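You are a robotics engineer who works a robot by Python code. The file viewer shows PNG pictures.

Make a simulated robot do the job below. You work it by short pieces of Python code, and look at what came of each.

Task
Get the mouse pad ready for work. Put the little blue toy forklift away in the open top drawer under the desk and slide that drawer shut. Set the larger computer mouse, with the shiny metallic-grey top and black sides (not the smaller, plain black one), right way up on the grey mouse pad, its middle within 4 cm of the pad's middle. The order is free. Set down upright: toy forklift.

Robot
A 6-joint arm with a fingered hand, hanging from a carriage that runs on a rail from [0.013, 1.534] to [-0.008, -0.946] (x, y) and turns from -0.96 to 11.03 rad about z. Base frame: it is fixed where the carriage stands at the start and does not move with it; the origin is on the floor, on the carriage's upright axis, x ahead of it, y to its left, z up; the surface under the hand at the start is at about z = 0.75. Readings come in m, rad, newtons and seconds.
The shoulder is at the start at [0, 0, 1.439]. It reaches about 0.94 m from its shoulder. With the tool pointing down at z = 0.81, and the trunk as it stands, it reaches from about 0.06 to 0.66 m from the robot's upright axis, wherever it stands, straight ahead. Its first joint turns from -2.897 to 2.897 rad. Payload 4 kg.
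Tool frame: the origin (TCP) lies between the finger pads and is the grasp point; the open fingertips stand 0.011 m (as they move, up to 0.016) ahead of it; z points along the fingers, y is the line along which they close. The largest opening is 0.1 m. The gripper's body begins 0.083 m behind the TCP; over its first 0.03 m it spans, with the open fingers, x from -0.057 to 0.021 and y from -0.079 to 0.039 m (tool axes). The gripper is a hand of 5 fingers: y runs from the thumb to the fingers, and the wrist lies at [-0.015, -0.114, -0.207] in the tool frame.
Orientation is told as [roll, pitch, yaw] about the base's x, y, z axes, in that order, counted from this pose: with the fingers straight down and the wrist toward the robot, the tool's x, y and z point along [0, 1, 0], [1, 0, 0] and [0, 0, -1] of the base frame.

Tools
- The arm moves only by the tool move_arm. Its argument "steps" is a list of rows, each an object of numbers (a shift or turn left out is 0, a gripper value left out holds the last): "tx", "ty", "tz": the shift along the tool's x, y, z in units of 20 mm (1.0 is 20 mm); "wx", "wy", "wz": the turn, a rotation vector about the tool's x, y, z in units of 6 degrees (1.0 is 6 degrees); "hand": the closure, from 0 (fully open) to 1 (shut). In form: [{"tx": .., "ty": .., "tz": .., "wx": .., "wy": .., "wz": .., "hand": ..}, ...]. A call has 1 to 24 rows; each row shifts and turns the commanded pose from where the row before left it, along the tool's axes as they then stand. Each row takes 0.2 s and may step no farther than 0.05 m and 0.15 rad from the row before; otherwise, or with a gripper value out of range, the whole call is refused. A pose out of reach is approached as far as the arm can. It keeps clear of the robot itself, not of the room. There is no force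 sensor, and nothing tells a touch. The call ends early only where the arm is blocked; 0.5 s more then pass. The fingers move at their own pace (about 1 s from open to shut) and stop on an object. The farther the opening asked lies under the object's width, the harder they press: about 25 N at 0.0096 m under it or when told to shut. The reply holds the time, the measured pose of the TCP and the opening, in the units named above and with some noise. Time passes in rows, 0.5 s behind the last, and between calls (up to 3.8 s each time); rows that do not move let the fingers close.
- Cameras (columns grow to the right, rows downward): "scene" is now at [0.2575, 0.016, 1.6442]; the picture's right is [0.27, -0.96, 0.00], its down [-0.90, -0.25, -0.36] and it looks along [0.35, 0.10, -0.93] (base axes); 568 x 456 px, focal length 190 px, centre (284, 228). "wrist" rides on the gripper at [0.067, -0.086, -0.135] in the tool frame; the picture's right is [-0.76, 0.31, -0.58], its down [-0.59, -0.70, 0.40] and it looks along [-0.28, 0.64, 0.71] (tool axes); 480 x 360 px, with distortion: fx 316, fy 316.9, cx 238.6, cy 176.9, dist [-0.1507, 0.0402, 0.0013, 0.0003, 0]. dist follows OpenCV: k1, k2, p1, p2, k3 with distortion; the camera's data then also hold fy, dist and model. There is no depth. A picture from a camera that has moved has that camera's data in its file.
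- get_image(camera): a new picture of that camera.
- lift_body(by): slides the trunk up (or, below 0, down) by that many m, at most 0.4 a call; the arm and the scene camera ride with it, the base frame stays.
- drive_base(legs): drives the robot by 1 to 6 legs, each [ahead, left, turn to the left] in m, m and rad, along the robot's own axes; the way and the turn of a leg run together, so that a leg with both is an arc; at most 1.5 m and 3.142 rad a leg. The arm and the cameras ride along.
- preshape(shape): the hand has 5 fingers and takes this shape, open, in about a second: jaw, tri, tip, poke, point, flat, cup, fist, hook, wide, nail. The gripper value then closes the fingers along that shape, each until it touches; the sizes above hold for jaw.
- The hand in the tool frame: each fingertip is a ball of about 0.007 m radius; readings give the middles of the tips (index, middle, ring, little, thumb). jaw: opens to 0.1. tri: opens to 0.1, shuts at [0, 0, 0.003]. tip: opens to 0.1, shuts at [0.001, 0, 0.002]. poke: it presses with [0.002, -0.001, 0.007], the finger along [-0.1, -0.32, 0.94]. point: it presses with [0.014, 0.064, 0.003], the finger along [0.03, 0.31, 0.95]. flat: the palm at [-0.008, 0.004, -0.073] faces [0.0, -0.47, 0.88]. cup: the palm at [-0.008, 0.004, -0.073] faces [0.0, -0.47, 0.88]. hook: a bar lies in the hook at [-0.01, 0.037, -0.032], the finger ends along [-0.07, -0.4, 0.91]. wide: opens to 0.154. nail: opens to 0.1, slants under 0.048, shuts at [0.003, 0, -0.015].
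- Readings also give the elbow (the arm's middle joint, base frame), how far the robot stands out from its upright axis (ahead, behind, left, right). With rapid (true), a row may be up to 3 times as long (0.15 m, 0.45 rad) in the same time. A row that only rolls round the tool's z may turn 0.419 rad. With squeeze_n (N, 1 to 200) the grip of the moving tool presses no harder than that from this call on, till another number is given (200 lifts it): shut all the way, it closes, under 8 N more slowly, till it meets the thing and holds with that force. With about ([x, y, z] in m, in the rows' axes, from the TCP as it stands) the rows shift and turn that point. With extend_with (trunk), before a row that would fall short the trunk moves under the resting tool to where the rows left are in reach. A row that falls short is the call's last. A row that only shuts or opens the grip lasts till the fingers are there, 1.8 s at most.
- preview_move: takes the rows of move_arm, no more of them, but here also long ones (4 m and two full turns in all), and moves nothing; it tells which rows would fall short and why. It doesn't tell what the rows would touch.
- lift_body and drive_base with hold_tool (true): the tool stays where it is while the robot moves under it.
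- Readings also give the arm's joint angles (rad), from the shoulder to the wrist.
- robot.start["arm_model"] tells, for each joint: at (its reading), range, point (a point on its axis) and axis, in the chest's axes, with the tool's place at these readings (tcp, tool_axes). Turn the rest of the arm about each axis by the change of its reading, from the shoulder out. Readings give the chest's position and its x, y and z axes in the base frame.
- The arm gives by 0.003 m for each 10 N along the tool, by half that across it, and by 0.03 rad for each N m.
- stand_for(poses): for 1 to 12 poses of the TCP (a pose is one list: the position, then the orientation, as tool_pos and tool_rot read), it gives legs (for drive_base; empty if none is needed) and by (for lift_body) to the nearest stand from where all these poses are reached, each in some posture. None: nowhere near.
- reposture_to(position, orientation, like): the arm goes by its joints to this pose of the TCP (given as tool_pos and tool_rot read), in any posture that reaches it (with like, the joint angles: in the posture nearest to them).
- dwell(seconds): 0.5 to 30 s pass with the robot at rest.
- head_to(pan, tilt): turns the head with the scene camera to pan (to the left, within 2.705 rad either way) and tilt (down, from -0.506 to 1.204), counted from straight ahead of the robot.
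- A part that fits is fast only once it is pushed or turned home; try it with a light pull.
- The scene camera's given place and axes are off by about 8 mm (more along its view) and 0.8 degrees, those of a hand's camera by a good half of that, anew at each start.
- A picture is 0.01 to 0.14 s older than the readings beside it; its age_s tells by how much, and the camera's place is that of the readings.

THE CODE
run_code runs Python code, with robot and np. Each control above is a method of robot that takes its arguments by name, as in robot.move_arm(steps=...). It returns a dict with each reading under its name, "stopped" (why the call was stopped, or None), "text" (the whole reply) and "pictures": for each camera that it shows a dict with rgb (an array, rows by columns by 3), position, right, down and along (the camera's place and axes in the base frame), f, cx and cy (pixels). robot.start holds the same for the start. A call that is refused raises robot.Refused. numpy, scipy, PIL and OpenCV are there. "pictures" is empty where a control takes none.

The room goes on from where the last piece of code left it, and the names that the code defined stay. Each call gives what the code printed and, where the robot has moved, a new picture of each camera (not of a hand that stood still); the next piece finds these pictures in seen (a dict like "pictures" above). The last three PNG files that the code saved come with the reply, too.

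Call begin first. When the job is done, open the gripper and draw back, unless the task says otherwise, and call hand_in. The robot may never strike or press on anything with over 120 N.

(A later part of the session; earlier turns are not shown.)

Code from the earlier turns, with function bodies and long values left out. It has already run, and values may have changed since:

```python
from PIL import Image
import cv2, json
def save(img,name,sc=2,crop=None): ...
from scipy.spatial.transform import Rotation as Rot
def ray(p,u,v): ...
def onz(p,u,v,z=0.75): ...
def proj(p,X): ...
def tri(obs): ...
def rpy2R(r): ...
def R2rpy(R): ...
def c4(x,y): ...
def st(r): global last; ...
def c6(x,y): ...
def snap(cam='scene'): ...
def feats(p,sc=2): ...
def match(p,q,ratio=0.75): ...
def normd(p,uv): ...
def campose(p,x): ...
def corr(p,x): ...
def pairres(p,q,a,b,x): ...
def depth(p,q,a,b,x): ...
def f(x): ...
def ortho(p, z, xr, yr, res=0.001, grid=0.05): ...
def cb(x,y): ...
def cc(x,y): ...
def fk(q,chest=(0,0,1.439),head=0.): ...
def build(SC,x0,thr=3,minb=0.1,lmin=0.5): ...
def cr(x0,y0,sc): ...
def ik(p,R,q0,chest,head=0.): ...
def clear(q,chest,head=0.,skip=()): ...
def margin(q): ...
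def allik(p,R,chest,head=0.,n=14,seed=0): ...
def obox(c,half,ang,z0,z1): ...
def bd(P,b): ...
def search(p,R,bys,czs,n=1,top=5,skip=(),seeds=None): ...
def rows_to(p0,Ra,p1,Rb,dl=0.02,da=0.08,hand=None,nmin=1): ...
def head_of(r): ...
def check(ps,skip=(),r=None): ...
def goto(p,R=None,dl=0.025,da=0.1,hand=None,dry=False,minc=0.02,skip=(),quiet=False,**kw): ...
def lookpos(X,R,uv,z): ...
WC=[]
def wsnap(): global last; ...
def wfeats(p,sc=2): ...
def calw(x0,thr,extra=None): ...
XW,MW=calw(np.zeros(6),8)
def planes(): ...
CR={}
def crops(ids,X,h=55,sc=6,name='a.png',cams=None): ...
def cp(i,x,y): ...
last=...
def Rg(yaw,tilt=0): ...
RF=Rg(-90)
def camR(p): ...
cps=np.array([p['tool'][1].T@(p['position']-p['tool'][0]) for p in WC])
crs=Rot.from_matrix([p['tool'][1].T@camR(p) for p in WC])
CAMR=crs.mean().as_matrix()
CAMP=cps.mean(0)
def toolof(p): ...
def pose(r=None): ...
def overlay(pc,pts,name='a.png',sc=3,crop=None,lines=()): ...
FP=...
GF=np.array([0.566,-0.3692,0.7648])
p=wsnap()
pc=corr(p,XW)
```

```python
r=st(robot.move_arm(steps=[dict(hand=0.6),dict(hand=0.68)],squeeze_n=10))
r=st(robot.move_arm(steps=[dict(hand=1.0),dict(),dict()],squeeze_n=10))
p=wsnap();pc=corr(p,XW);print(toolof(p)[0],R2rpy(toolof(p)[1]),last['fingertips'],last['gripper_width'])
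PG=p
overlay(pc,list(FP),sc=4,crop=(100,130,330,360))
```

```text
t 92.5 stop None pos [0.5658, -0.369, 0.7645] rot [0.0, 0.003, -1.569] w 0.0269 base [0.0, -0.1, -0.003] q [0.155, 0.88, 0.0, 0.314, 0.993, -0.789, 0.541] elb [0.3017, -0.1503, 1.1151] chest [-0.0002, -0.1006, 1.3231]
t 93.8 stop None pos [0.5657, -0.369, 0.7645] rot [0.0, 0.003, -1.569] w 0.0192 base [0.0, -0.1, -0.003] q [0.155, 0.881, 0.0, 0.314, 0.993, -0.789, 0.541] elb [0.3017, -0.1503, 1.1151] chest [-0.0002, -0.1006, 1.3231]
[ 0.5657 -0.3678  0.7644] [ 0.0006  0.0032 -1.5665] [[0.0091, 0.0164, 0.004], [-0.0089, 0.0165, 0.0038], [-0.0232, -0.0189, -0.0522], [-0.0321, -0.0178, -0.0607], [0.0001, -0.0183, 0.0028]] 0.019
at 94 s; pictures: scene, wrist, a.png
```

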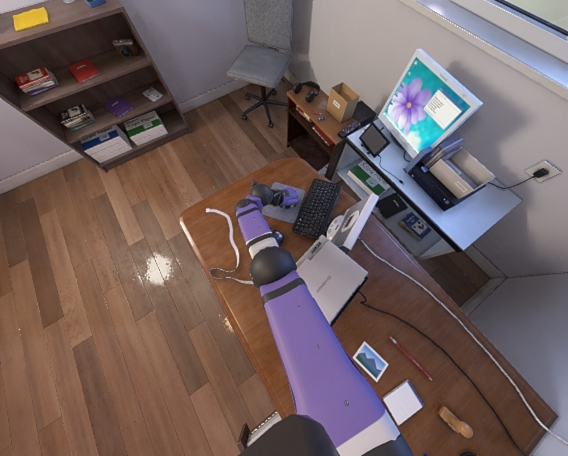

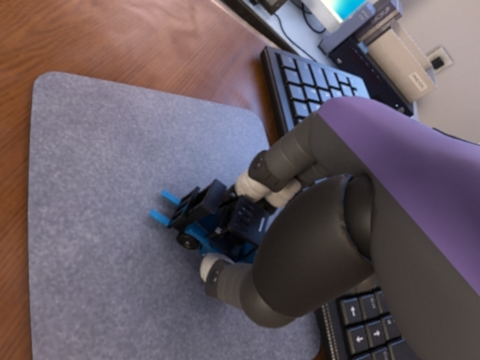

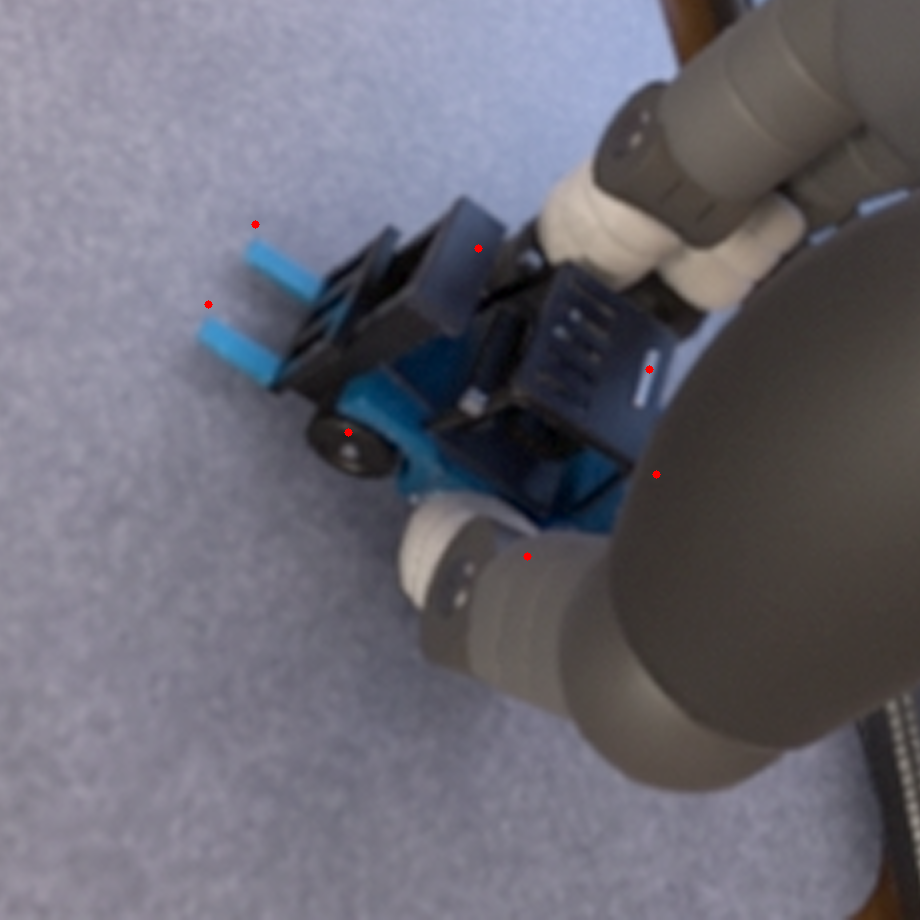

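```python
r=goto(GF+[0,0,0.04],RF,dl=0.006)
p=wsnap();print(last['gripper_width'])
Image.fromarray(np.hstack([cv2.resize(q['rgb'][150:300,130:290],None,fx=4,fy=4,interpolation=cv2.INTER_CUBIC) for q in (PG,p)])).save('a.png')
```

```text
check 7 ((0.075, 'fore', 'printer'), np.float64(0.0), 0.28, array([ 0.14,  0.84,  0.  ,  0.53,  1.18, -0.87,  0.31]))
t 96.0 stop None pos [0.5663, -0.3695, 0.8061] rot [0.001, 0.005, -1.569] w 0.019 base [0.0, -0.1, -0.003] q [0.147, 0.836, 0.0, 0.55, 1.189, -0.88, 0.291] elb [0.2962, -0.1437, 1.1024] chest [-0.0002, -0.1005, 1.3231]
0.019
at 97 s; pictures: scene, wrist, a.png
```

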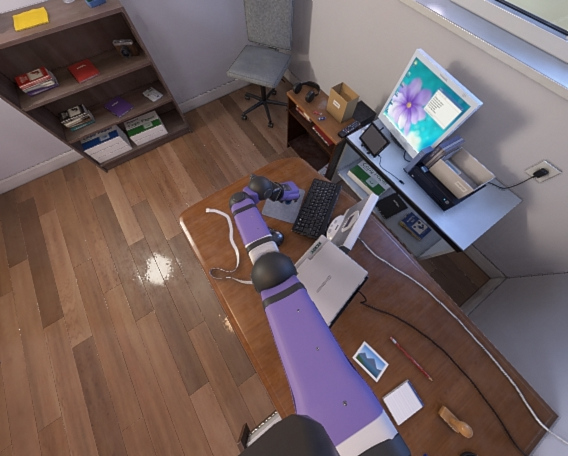

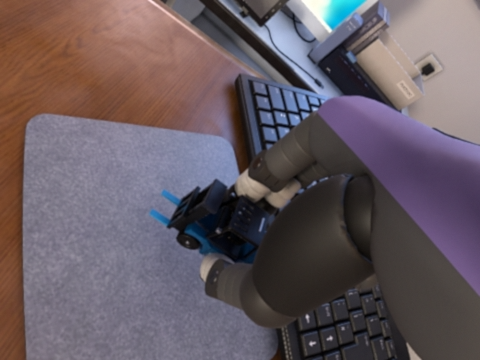

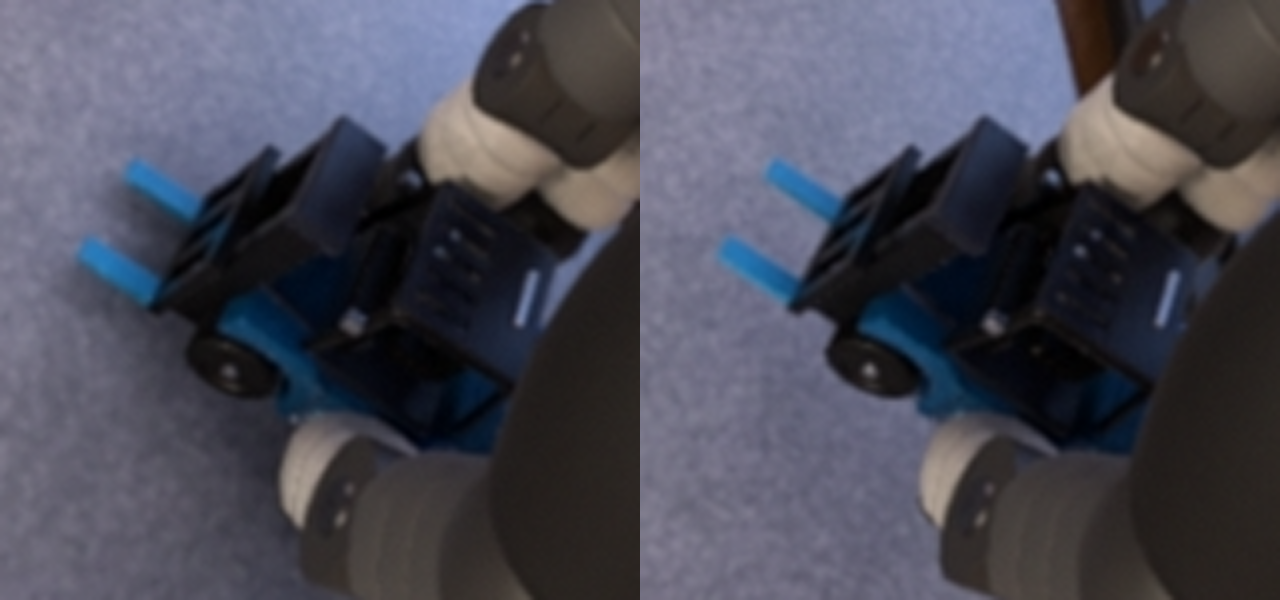

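```python
r=st(robot.lift_body(by=0.2))
DG=np.array([-0.23,0.185,0.502]);RD=Rg(-155)
for o in search(DG,RD,np.arange(0.3,0.7,0.05),np.arange(1.1,1.36,0.05),top=60,skip=('dfront',)):
    if o[1]>0.5: print('  ',o)
```

```text
t 99.3 stop None pos [0.5653, -0.371, 1.0064] rot [0.0, 0.003, -1.569] w 0.019 base [0.0, -0.1, -0.003] q [0.147, 0.836, 0.0, 0.553, 1.194, -0.881, 0.284] elb [0.2996, -0.1478, 1.2999] chest [-0.0004, -0.1004, 1.5206]
   ((0.08, 'cam', 'cab'), 0.51, np.float64(0.35), np.float64(1.1), array([ 2.33, -0.52,  0.  ,  2.05,  0.35, -0.89,  0.02]))
   ((0.08, 'cam', 'cab'), 0.58, np.float64(0.4), np.float64(1.1), array([ 2.07, -0.41,  0.  ,  1.99,  0.64, -0.93, -0.01]))
   ((0.08, 'cam', 'cab'), 0.75, np.float64(0.4), np.float64(1.15), array([ 2.11, -0.39,  0.  ,  1.82,  0.5 , -0.8 ,  0.12]))
   ((0.08, 'cam', 'cab'), 0.72, np.float64(0.4), np.float64(1.2), array([ 2.14, -0.35,  0.  ,  1.63,  0.42, -0.66,  0.2 ]))
   ((0.08, 'cam', 'cab'), 0.7, np.float64(0.4), np.float64(1.25), array([ 2.16, -0.29,  0.  ,  1.41,  0.37, -0.52,  0.26]))
   ((0.08, 'cam', 'cab'), 0.69, np.float64(0.4), np.float64(1.3), array([ 2.17, -0.2 ,  0.  ,  1.15,  0.33, -0.35,  0.32]))
   ((0.08, 'cam', 'cab'), 0.68, np.float64(0.4), np.float64(1.35), array([ 2.18, -0.05,  0.  ,  0.77,  0.31, -0.14,  0.39]))
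   ((0.08, 'cam', 'cab'), 0.64, np.float64(0.45), np.float64(1.1), array([ 1.93, -0.28,  0.  ,  1.89,  0.82, -0.96, -0.05]))
   ((0.08, 'cam', 'cab'), 0.82, np.float64(0.45), np.float64(1.15), array([ 1.97, -0.28,  0.  ,  1.73,  0.65, -0.83,  0.12]))
   ((0.08, 'cam', 'cab'), 0.86, np.float64(0.45), np.float64(1.2), array([ 2.  , -0.24,  0.  ,  1.54,  0.54, -0.7 ,  0.23]))
   ((0.08, 'cam', 'cab'), 0.84, np.float64(0.45), np.float64(1.25), array([ 2.02, -0.18,  0.  ,  1.32,  0.46, -0.55,  0.32]))
   ((0.08, 'cam', 'cab'), 0.83, np.float64(0.45), np.float64(1.3), array([ 2.03, -0.09,  0.  ,  1.04,  0.42, -0.38,  0.4 ]))
   ((0.08, 'cam', 'cab'), 0.55, np.float64(0.45), np.float64(1.35), array([ 2.04,  0.09,  0.  ,  0.59,  0.38, -0.13,  0.5 ]))
   ((0.08, 'cam', 'cab'), 0.54, np.float64(0.5), np.float64(1.1), array([ 1.85, -0.15,  0.  ,  1.78,  0.93, -0.97, -0.09]))
   ((0.08, 'cam', 'cab'), 0.73, np.float64(0.5), np.float64(1.15), array([ 1.88, -0.15,  0.  ,  1.62,  0.73, -0.85,  0.11]))
   ((0.08, 'cam', 'cab'), 0.86, np.float64(0.5), np.float64(1.2), array([ 1.91, -0.12,  0.  ,  1.43,  0.61, -0.72,  0.25]))
   ((0.08, 'cam', 'cab'), 0.93, np.float64(0.5), np.float64(1.25), array([ 1.93, -0.06,  0.  ,  1.2 ,  0.52, -0.57,  0.36]))
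   ((0.08, 'cam', 'cab'), 0.85, np.float64(0.5), np.float64(1.3), array([ 1.95,  0.04,  0.  ,  0.89,  0.46, -0.39,  0.46]))
   ((0.08, 'cam', 'cab'), 0.69, np.float64(0.55), np.float64(1.15), array([ 1.83, -0.02,  0.  ,  1.49,  0.78, -0.85,  0.12]))
   ((0.08, 'cam', 'cab'), 0.82, np.float64(0.55), np.float64(1.2), array([ 1.85,  0.  ,  0.  ,  1.29,  0.65, -0.72,  0.27]))
   ((0.08, 'cam', 'cab'), 0.91, np.float64(0.55), np.float64(1.25), array([ 1.87,  0.07,  0.  ,  1.04,  0.56, -0.57,  0.4 ]))
   ((0.08, 'cam', 'cab'), 0.62, np.float64(0.55), np.float64(1.3), array([ 1.89,  0.21,  0.  ,  0.66,  0.49, -0.35,  0.53]))
   ((0.08, 'cam', 'cab'), 0.67, np.float64(0.6), np.float64(1.15), array([ 1.8 ,  0.11,  0.  ,  1.33,  0.79, -0.84,  0.15]))
   ((0.08, 'cam', 'cab'), 0.81, np.float64(0.6), np.float64(1.2), array([ 1.82,  0.14,  0.  ,  1.12,  0.66, -0.71,  0.31]))
   ((0.08, 'cam', 'cab'), 0.79, np.float64(0.6), np.float64(1.25), array([ 1.83,  0.23,  0.  ,  0.83,  0.56, -0.53,  0.45]))
   ((0.08, 'cam', 'cab'), 0.52, np.float64(0.65), np.float64(1.1), array([ 1.75,  0.24,  0.  ,  1.32,  0.94, -0.92,  0.01]))
   ((0.08, 'cam', 'cab'), 0.69, np.float64(0.65), np.float64(1.15), array([ 1.77,  0.25,  0.  ,  1.14,  0.77, -0.81,  0.21]))
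   ((0.08, 'cam', 'cab'), 0.82, np.float64(0.65), np.float64(1.2), array([ 1.79,  0.3 ,  0.  ,  0.9 ,  0.65, -0.66,  0.37]))
at 99 s; pictures: scene, wrist
```

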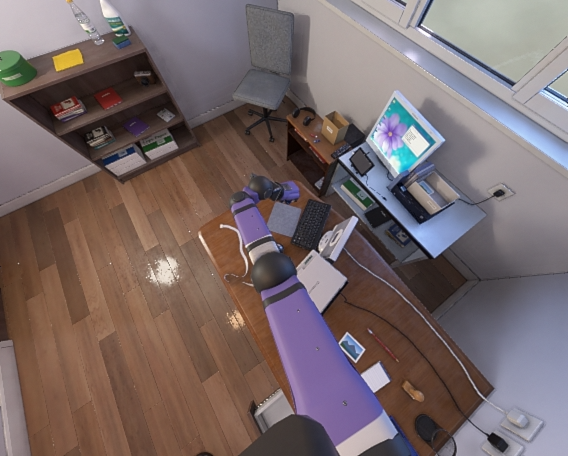

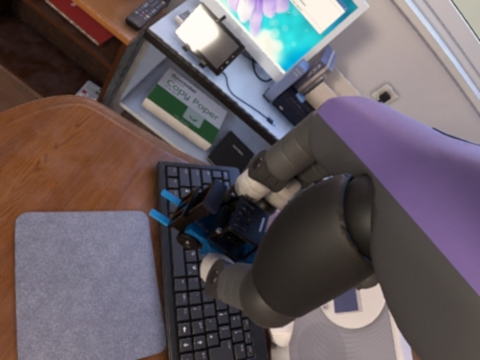

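```python
r=st(robot.drive_base(legs=[[0,0.6,0]]))
r=goto([0.30,0.18,0.93],Rg(-95),dl=0.02)
r=goto([0.0,0.15,0.88],Rg(-125),dl=0.02)
r=goto([-0.23,0.185,0.85],RD,dl=0.02)
r=st(robot.head_to(pan=-1.9,tilt=1.2))
p=wsnap();print(toolof(p)[0],R2rpy(toolof(p)[1]))
```

```text
t 102.8 stop None pos [0.5704, 0.2327, 1.0059] rot [0.0, 0.003, -1.569] w 0.019 base [0.0068, 0.4996, -0.003] q [0.145, 0.838, 0.0, 0.552, 1.194, -0.881, 0.286] elb [0.3024, 0.4564, 1.3003] chest [0.005, 0.5009, 1.5212]
check 15 ((0.257, 'palm', 'printer'), np.float64(0.0), 0.02, array([ 0.4 ,  0.11,  0.  ,  1.53,  1.34, -0.94, -0.11]))
t 106.3 stop None pos [0.301, 0.1813, 0.9299] rot [-0.004, 0.005, -1.66] w 0.0191 base [0.0068, 0.5, -0.003] q [0.396, 0.117, 0.0, 1.52, 1.351, -0.946, -0.113] elb [0.0801, 0.4673, 1.1568] chest [0.0051, 0.5013, 1.5212]
check 16 ((0.206, 'palm', 'desk'), np.float64(0.0), 0.11, array([ 1.12, -0.22,  0.  ,  1.7 ,  0.96, -0.88,  0.12]))
t 109.9 stop None pos [-0.001, 0.1517, 0.8804] rot [0.0, -0.001, -2.18] w 0.0191 base [0.0068, 0.5, -0.003] q [1.122, -0.223, 0.0, 1.702, 0.958, -0.874, 0.124] elb [-0.0166, 0.5408, 1.1513] chest [0.005, 0.5014, 1.5212]
check 12 ((0.153, 'palm', 'mug'), np.float64(0.0), 0.54, array([ 1.89, -0.14,  0.  ,  1.53,  0.67, -0.79,  0.18]))
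t 112.9 stop None pos [-0.2291, 0.1848, 0.8508] rot [0.001, 0.001, -2.707] w 0.0188 base [0.0068, 0.5, -0.003] q [1.888, -0.138, 0.0, 1.536, 0.675, -0.799, 0.182] elb [0.0092, 0.5163, 1.1457] chest [0.005, 0.5014, 1.5212]
t 114.7 stop None pos [-0.2288, 0.1847, 0.8508] rot [0.001, 0.0, -2.707] w 0.0189 base [0.0068, 0.5, -0.003] q [1.887, -0.138, 0.0, 1.536, 0.677, -0.798, 0.182] elb [0.0092, 0.5163, 1.1457] chest [0.005, 0.5013, 1.5212]
[-0.2288  0.1855  0.8501] [ 0.0011  0.0012 -2.7075]
at 115 s; pictures: scene, wrist
```

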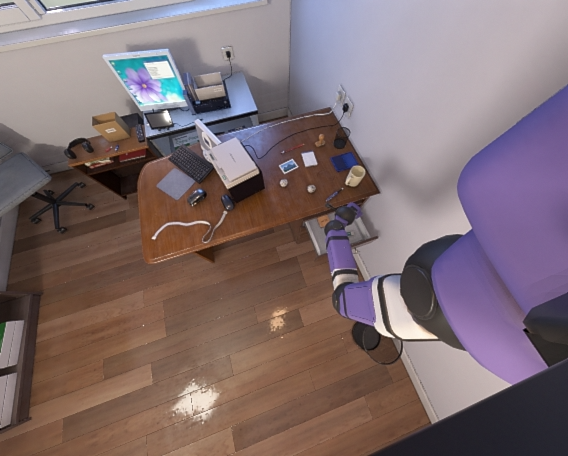

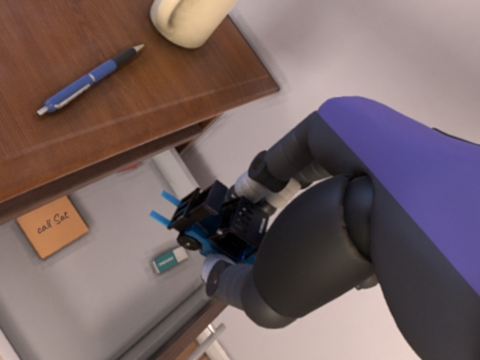

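```python
n0=len(WC)-1
r=st(robot.lift_body(by=-0.19)); wsnap()
goto([-0.14,0.20,0.64],Rg(-130)); wsnap()
goto([-0.24,0.19,0.63],Rg(-130)); wsnap()
goto([-0.28,0.19,0.63],Rg(-165)); wsnap()
goto([-0.21,0.19,0.63],Rg(-170)); wsnap()
print(n0,len(WC))
Image.fromarray(np.vstack([np.hstack([p['rgb'] for p in WC[n0:n0+3]]),np.hstack([p['rgb'] for p in WC[n0+3:n0+6]])])).save('a.png')
```

```text
t 118.0 stop None pos [-0.2299, 0.1848, 0.6617] rot [0.001, 0.0, -2.707] w 0.0192 base [0.0068, 0.5, -0.003] q [1.887, -0.138, 0.0, 1.534, 0.675, -0.796, 0.183] elb [0.0062, 0.5134, 0.9575] chest [0.0055, 0.5026, 1.3317]
check 5 ((0.08, 'cam', 'desk'), np.float64(0.0), 0.83, array([ 1.84, -0.32,  0.  ,  1.63,  0.32, -0.68,  0.14]))
t 120.0 stop None pos [-0.1394, 0.1992, 0.6394] rot [0.0, 0.005, -2.267] w 0.0197 base [0.0068, 0.5, -0.003] q [1.834, -0.321, 0.0, 1.63, 0.328, -0.684, 0.141] elb [0.0256, 0.5811, 0.9682] chest [0.0055, 0.5025, 1.3317]
check 5 ((0.089, 'palm', 'desk'), np.float64(0.0), 0.59, array([ 2.27, -0.16,  0.  ,  1.47, -0.01, -0.66, -0.  ]))
t 122.0 stop None pos [-0.2413, 0.1878, 0.6305] rot [-0.001, -0.003, -2.269] w 0.0188 base [0.0068, 0.5, -0.003] q [2.267, -0.162, 0.0, 1.468, 0.0, -0.654, -0.003] elb [0.0194, 0.5184, 0.9586] chest [0.0057, 0.5027, 1.3317]
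check 7 ((0.047, 'cam', 'desk'), np.float64(0.0), 0.64, array([ 2.01, -0.02,  0.  ,  1.31,  0.66, -0.72,  0.29]))
t 124.5 stop None pos [-0.2806, 0.1907, 0.6307] rot [-0.003, -0.002, -2.885] w 0.0191 base [0.0068, 0.5, -0.003] q [2.0, -0.019, 0.0, 1.309, 0.667, -0.719, 0.286] elb [-0.0077, 0.4743, 0.9592] chest [0.0056, 0.5026, 1.3317]
check 3 ((0.038, 'cam', 'desk'), np.float64(0.0), 0.53, array([ 1.72, -0.05,  0.  ,  1.33,  0.94, -0.79,  0.4 ]))
t 126.2 stop None pos [-0.2098, 0.1879, 0.631] rot [-0.002, 0.002, -2.966] w 0.0191 base [0.0069, 0.5, -0.003] q [1.712, -0.049, 0.0, 1.325, 0.944, -0.792, 0.4] elb [0.0012, 0.4836, 0.9585] chest [0.0056, 0.5026, 1.3317]
13 19
at 127 s; pictures: scene, wrist, a.png
```

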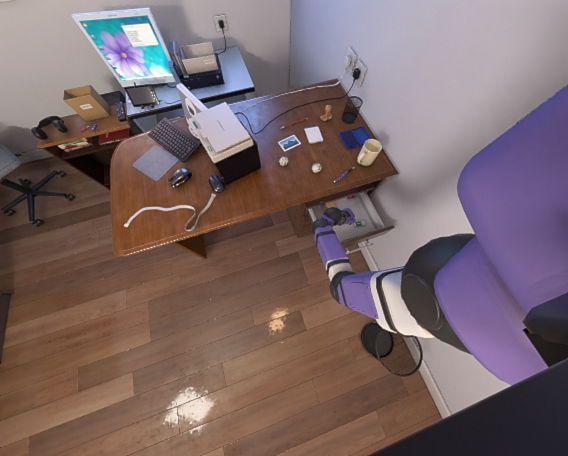

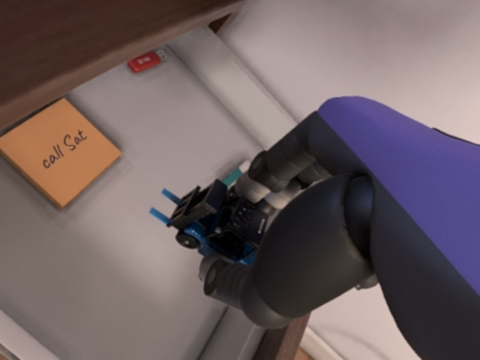

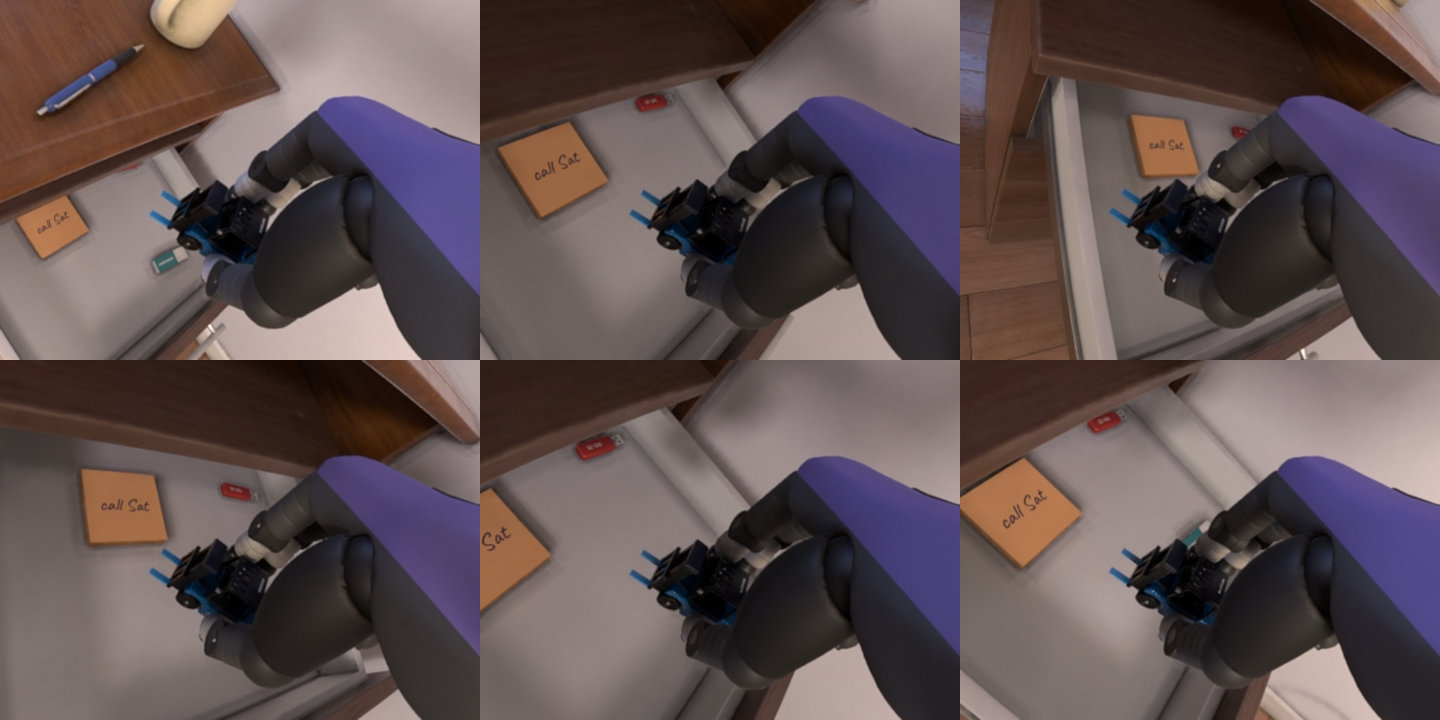

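```python
WCc=[corr(p,XW) for p in WC]
crops([14,15,16],np.array([-0.246,0.062,0.495]),h=62,sc=4,name='a.png')
CRa=dict(CR)
crops([13,17,18],np.array([-0.246,0.062,0.495]),h=62,sc=4,name='b.png')
```

```text
at 127 s; pictures: a.png, b.png
```

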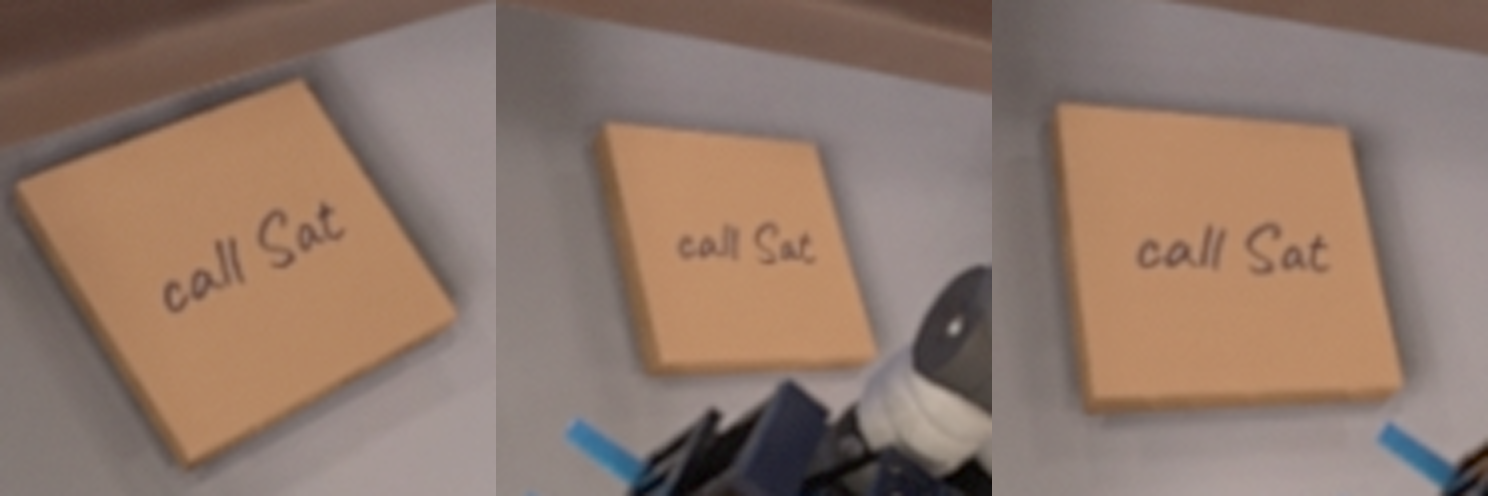

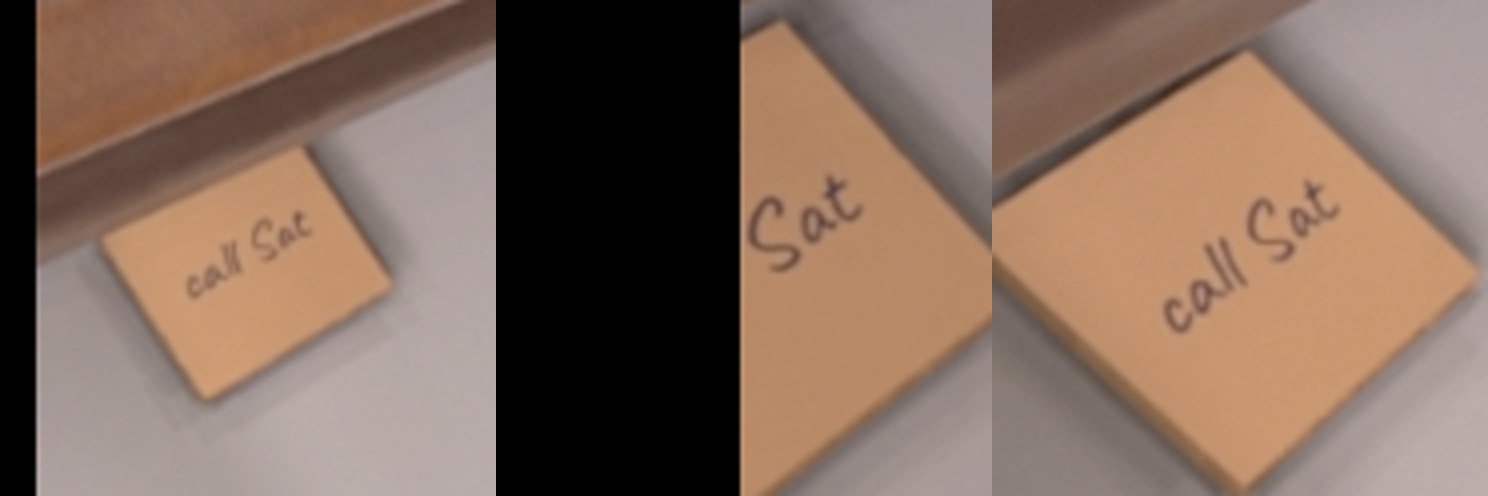

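```python
NP={}
for n,o in dict(farR=[(14,303,78),(15,816,142),(16,1349,128),(17,786,20),(18,1248,48)],farL=[(14,19,185),(15,606,122),(16,1058,102)],
 nearL=[(14,193,457),(15,661,362),(16,1091,398),(18,1243,487),(13,208,398)],nearR=[(14,459,314),(15,878,355),(16,1403,385),(18,1480,269),(13,393,283)],
 nearLbot=[(14,186,471),(15,647,376),(16,1086,413)],farLbot=[(14,13,203),(15,594,143),(16,1052,122)],
 c=[(14,167,301),(15,682,250),(16,1140,260),(13,189,290),(18,1167,321)]).items():
    NP[n],e=tri([cp(*a) for a in o]);print(n,NP[n],e)
for n,o in dict(nearL=[(14,186,471),(15,647,376),(16,1086,413)],farL=[(14,13,203),(15,594,143),(16,1052,122)]).items():
    for a in o:
        p,u,v=cp(*a); zs=np.arange(0.47,0.5,0.0002); X=np.tile(NP[n],(len(zs),1));X[:,2]=zs
        d=np.linalg.norm(proj(p,X)-[u,v],axis=1);print(n,a[0],zs[d.argmin()].round(4),d.min().round(2))
Image.fromarray(np.hstack([ortho(WCc[i],0.485,(-0.5,-0.05),(-0.05,0.35),res=0.0009,grid=0.05) for i in (14,15,16)])).save('a.png')
```

```text
farR [-0.2786  0.0258  0.5022] [0.0008, 0.0014, 0.0009, 0.0007, 0.0007]
farL [-0.2036  0.0283  0.5012] [0.0016, 0.0013, 0.0004]
nearL [-0.2073  0.1022  0.4989] [0.0012, 0.0012, 0.0016, 0.0008, 0.0006]
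nearR [-0.2825  0.0992  0.4999] [0.001, 0.0007, 0.0015, 0.001, 0.0004]
nearLbot [-0.2069  0.1023  0.4903] [0.0011, 0.0007, 0.0004]
farLbot [-0.2038  0.0281  0.4917] [0.0006, 0.0004, 0.0005]
c [-0.2212  0.0664  0.498 ] [0.0007, 0.0006, 0.0014, 0.0005, 0.0006]
nearL 14 0.4904 1.07
nearL 15 0.4898 0.76
nearL 16 0.4892 0.75
farL 14 0.4916 0.84
farL 15 0.4916 0.16
farL 16 0.4926 0.05
at 127 s; pictures: a.png
```

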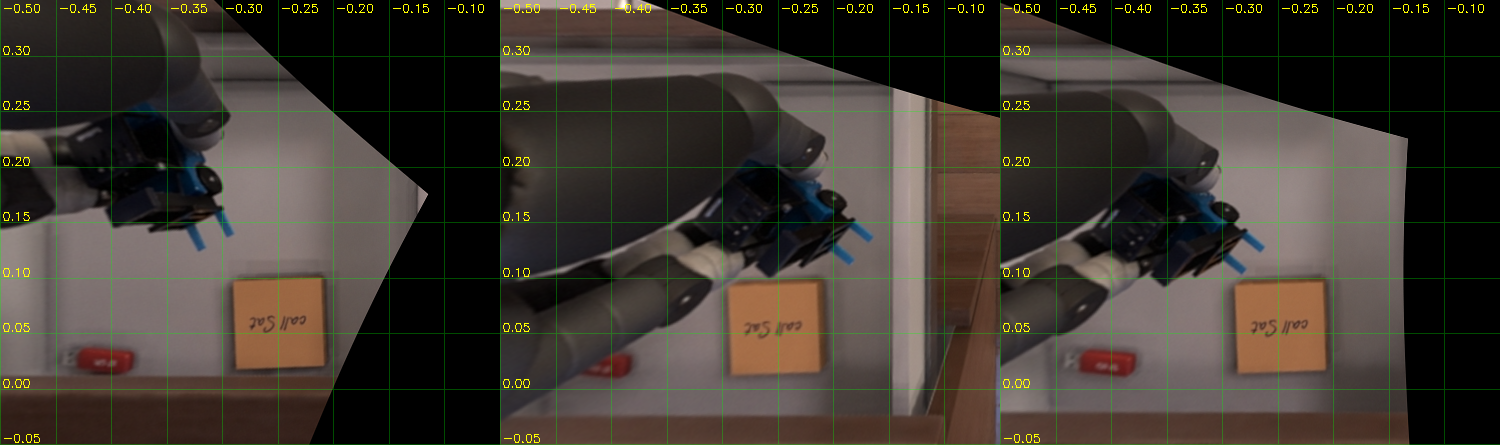

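```python
RD=Rg(-158)
goto([-0.23,0.185,0.63],RD)
r=st(robot.lift_body(by=-0.08))
goto([-0.23,0.185,0.519],RD,dl=0.008)
p=wsnap();print(toolof(p)[0],R2rpy(toolof(p)[1]))
Image.fromarray(np.hstack([cv2.resize(q['rgb'][150:300,130:290],None,fx=4,fy=4,interpolation=cv2.INTER_CUBIC) for q in (PG,p)])).save('a.png')
```

```text
check 3 ((0.043, 'cam', 'desk'), np.float64(0.0), 0.61, array([ 1.88, -0.1 ,  0.  ,  1.39,  0.66, -0.72,  0.28]))
t 127.8 stop None pos [-0.2294, 0.1835, 0.6291] rot [0.0, 0.0, -2.756] w 0.0184 base [0.0068, 0.5, -0.003] q [1.874, -0.096, 0.0, 1.384, 0.663, -0.721, 0.29] elb [0.004, 0.4992, 0.9593] chest [0.0056, 0.5027, 1.3317]
t 129.3 stop None pos [-0.2301, 0.1841, 0.5497] rot [0.002, 0.0, -2.757] w 0.0186 base [0.0068, 0.5, -0.003] q [1.873, -0.098, 0.0, 1.389, 0.667, -0.723, 0.29] elb [0.0025, 0.5, 0.8767] chest [0.0052, 0.5013, 1.2525]
check 4 ((0.043, 'palm', 'dfront'), np.float64(0.0), 0.82, array([ 1.89, -0.07,  0.  ,  1.25,  0.6 , -0.63,  0.36]))
t 130.6 stop None pos [-0.2303, 0.1833, 0.519] rot [0.002, 0.0, -2.757] w 0.019 base [0.0068, 0.5, -0.003] q [1.888, -0.065, 0.0, 1.251, 0.606, -0.635, 0.365] elb [0.0009, 0.4898, 0.8786] chest [0.0052, 0.5014, 1.2525]
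[-0.2315  0.1851  0.5191] [ 0.0013 -0.0003 -2.7593]
at 131 s; pictures: scene, wrist, a.png
```

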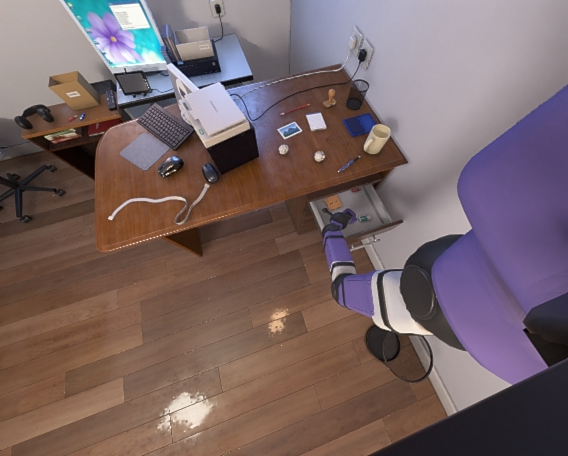

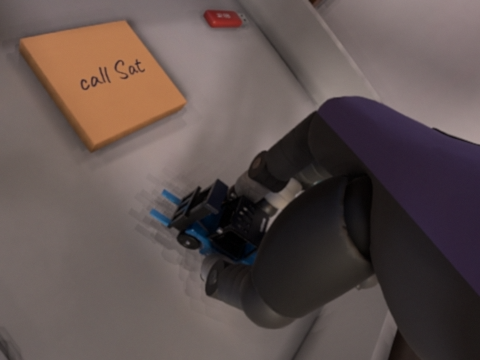

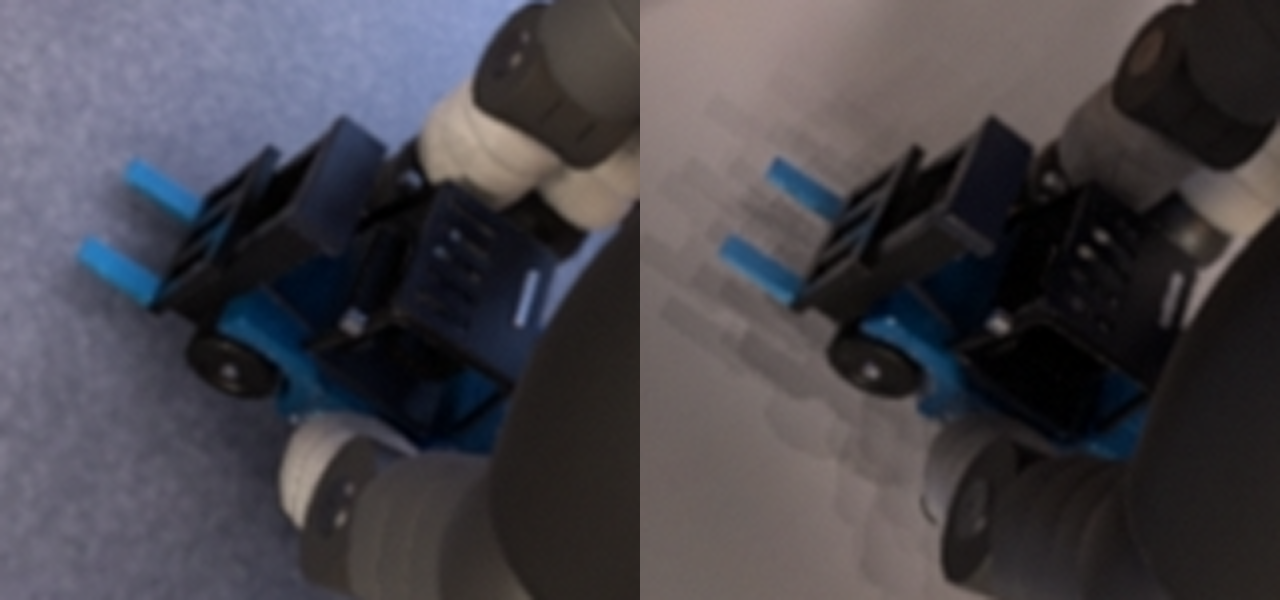

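```python
def zoom(q,box=(170,290,125,255),sc=4,g=0.6):
    im=q['rgb'][box[0]:box[1],box[2]:box[3]]
    return cv2.resize((255*(im/255.)**g).astype(np.uint8),None,fx=sc,fy=sc,interpolation=cv2.INTER_CUBIC)
ims=[]
for dz in (0.008,0.003,0.002):
    robot.move_arm(steps=[dict(tz=dz/0.04)]*2); p=wsnap(); print(toolof(p)[0],R2rpy(toolof(p)[1]),last['gripper_width']); ims.append(zoom(p))
Image.fromarray(np.hstack(ims)).save('a.png')
```

```text
[-0.2288  0.1844  0.5097] [ 0.0012 -0.0003 -2.761 ] 0.0191
[-0.2289  0.1835  0.5079] [ 0.0007 -0.0017 -2.7588] 0.0191
[-0.2296  0.1838  0.5057] [ 0.0021 -0.0012 -2.7566] 0.0191
at 135 s; pictures: scene, wrist, a.png
```

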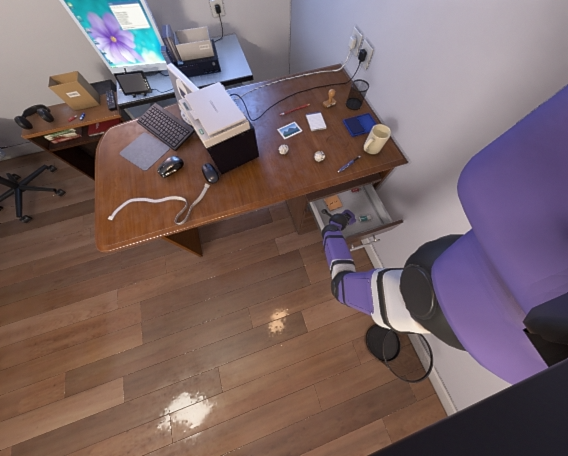

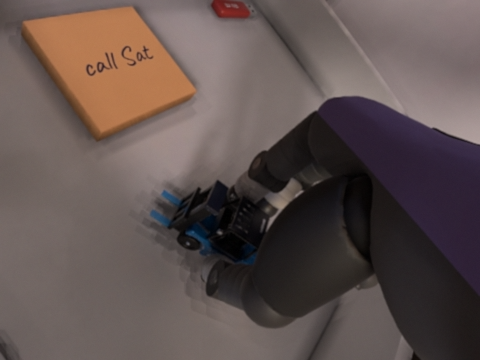

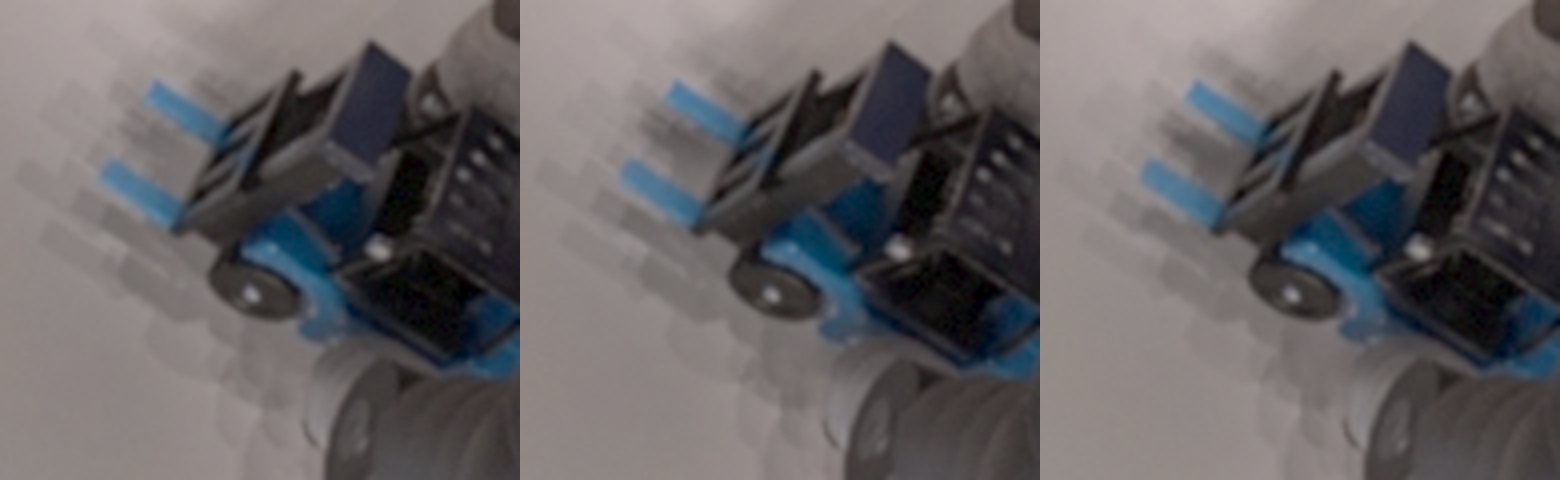

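```python
def shift(p,q,box):
    a=cv2.cvtColor(p['rgb'],cv2.COLOR_RGB2HSV).astype('f4');b=cv2.cvtColor(q['rgb'],cv2.COLOR_RGB2HSV).astype('f4')
    out=[]
    for im in (p['rgb'],q['rgb']):
        im=im[box[0]:box[1],box[2]:box[3]].astype(float); w=np.clip(im[...,2]-im[...,0]-25,0,None)
        yy,xx=np.mgrid[:w.shape[0],:w.shape[1]]; out.append(np.array([(w*xx).sum(),(w*yy).sum()])/w.sum())
    return out[1]-out[0]
ref=WC[-1];ims=[]
for dz in (0.0015,0.0015):
    robot.move_arm(steps=[dict(tz=dz/0.04)]*2); p=wsnap(); print(toolof(p)[0],R2rpy(toolof(p)[1]),last['gripper_width'],shift(ref,p,(185,230,145,180))); ims.append(zoom(p))
Image.fromarray(np.hstack([zoom(ref)]+ims)).save('a.png')
```

```text
[-0.23    0.1845  0.5047] [ 0.0013 -0.0017 -2.7602] 0.0191 [ 0.1877 -0.3662]
[-0.2291  0.1852  0.502 ] [ 0.0006 -0.0023 -2.7592] 0.0191 [-0.1212 -0.4027]
at 138 s; pictures: scene, wrist, a.png
```

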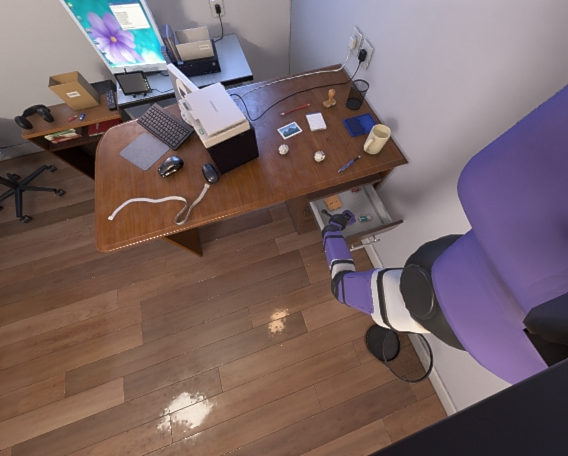

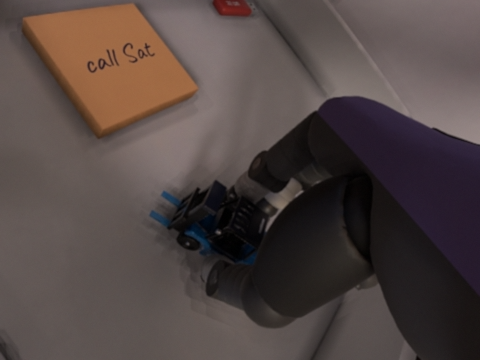

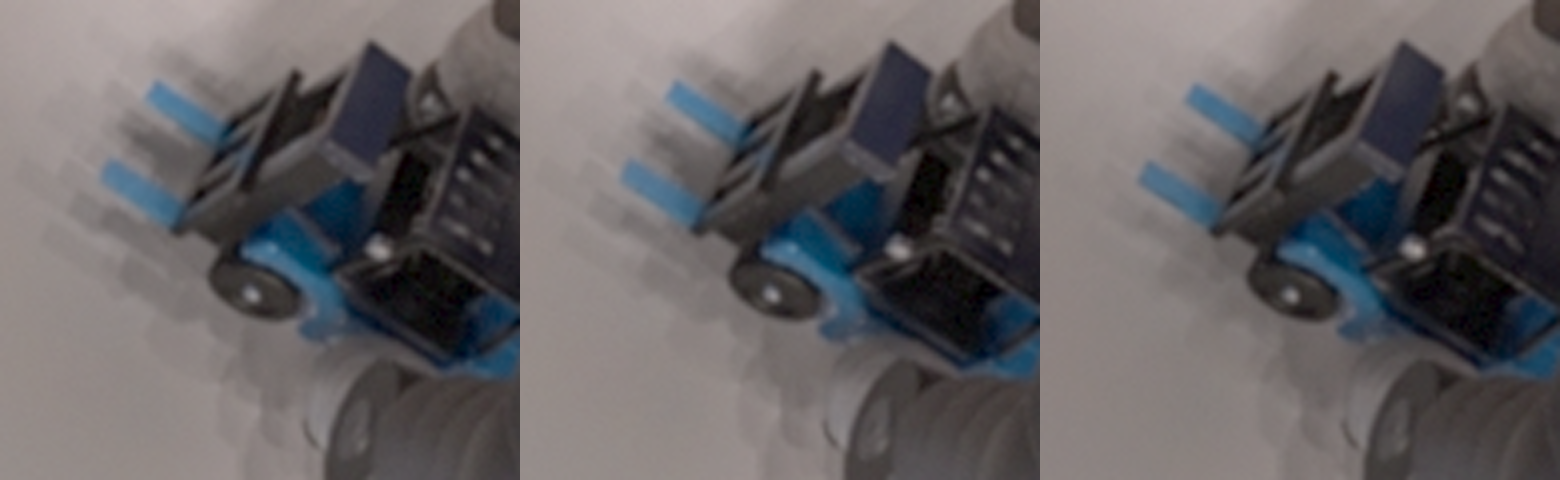

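```python
r=st(robot.move_arm(steps=[dict(hand=0.8),dict(hand=0.75),dict(hand=0.68),dict(hand=0.6),dict(hand=0.5)]))
p1=wsnap()
t,R=pose(); goto(t+[0,0,0.06],R,dl=0.008)
p2=wsnap()
Image.fromarray(np.hstack([zoom(q,(150,340,100,290),4) for q in (p1,p2)])).save('a.png')
```

```text
t 140.6 stop None pos [-0.2292, 0.1846, 0.5017] rot [0.002, 0.0, -2.757] w 0.0512 base [0.0068, 0.5, -0.003] q [1.894, -0.042, 0.0, 1.168, 0.578, -0.585, 0.403] elb [-0.0038, 0.4816, 0.8782] chest [0.0051, 0.5013, 1.2525]
check 8 ((0.038, 'palm', 'dfront'), np.float64(0.0), 0.78, array([ 1.87, -0.11,  0.  ,  1.44,  0.69, -0.75,  0.26]))
t 143.0 stop None pos [-0.2287, 0.1845, 0.5634] rot [0.002, 0.0, -2.757] w 0.0518 base [0.0068, 0.5, -0.003] q [1.868, -0.11, 0.0, 1.445, 0.696, -0.757, 0.255] elb [0.006, 0.505, 0.8768] chest [0.0051, 0.5014, 1.2524]
at 144 s; pictures: scene, wrist, a.png
```

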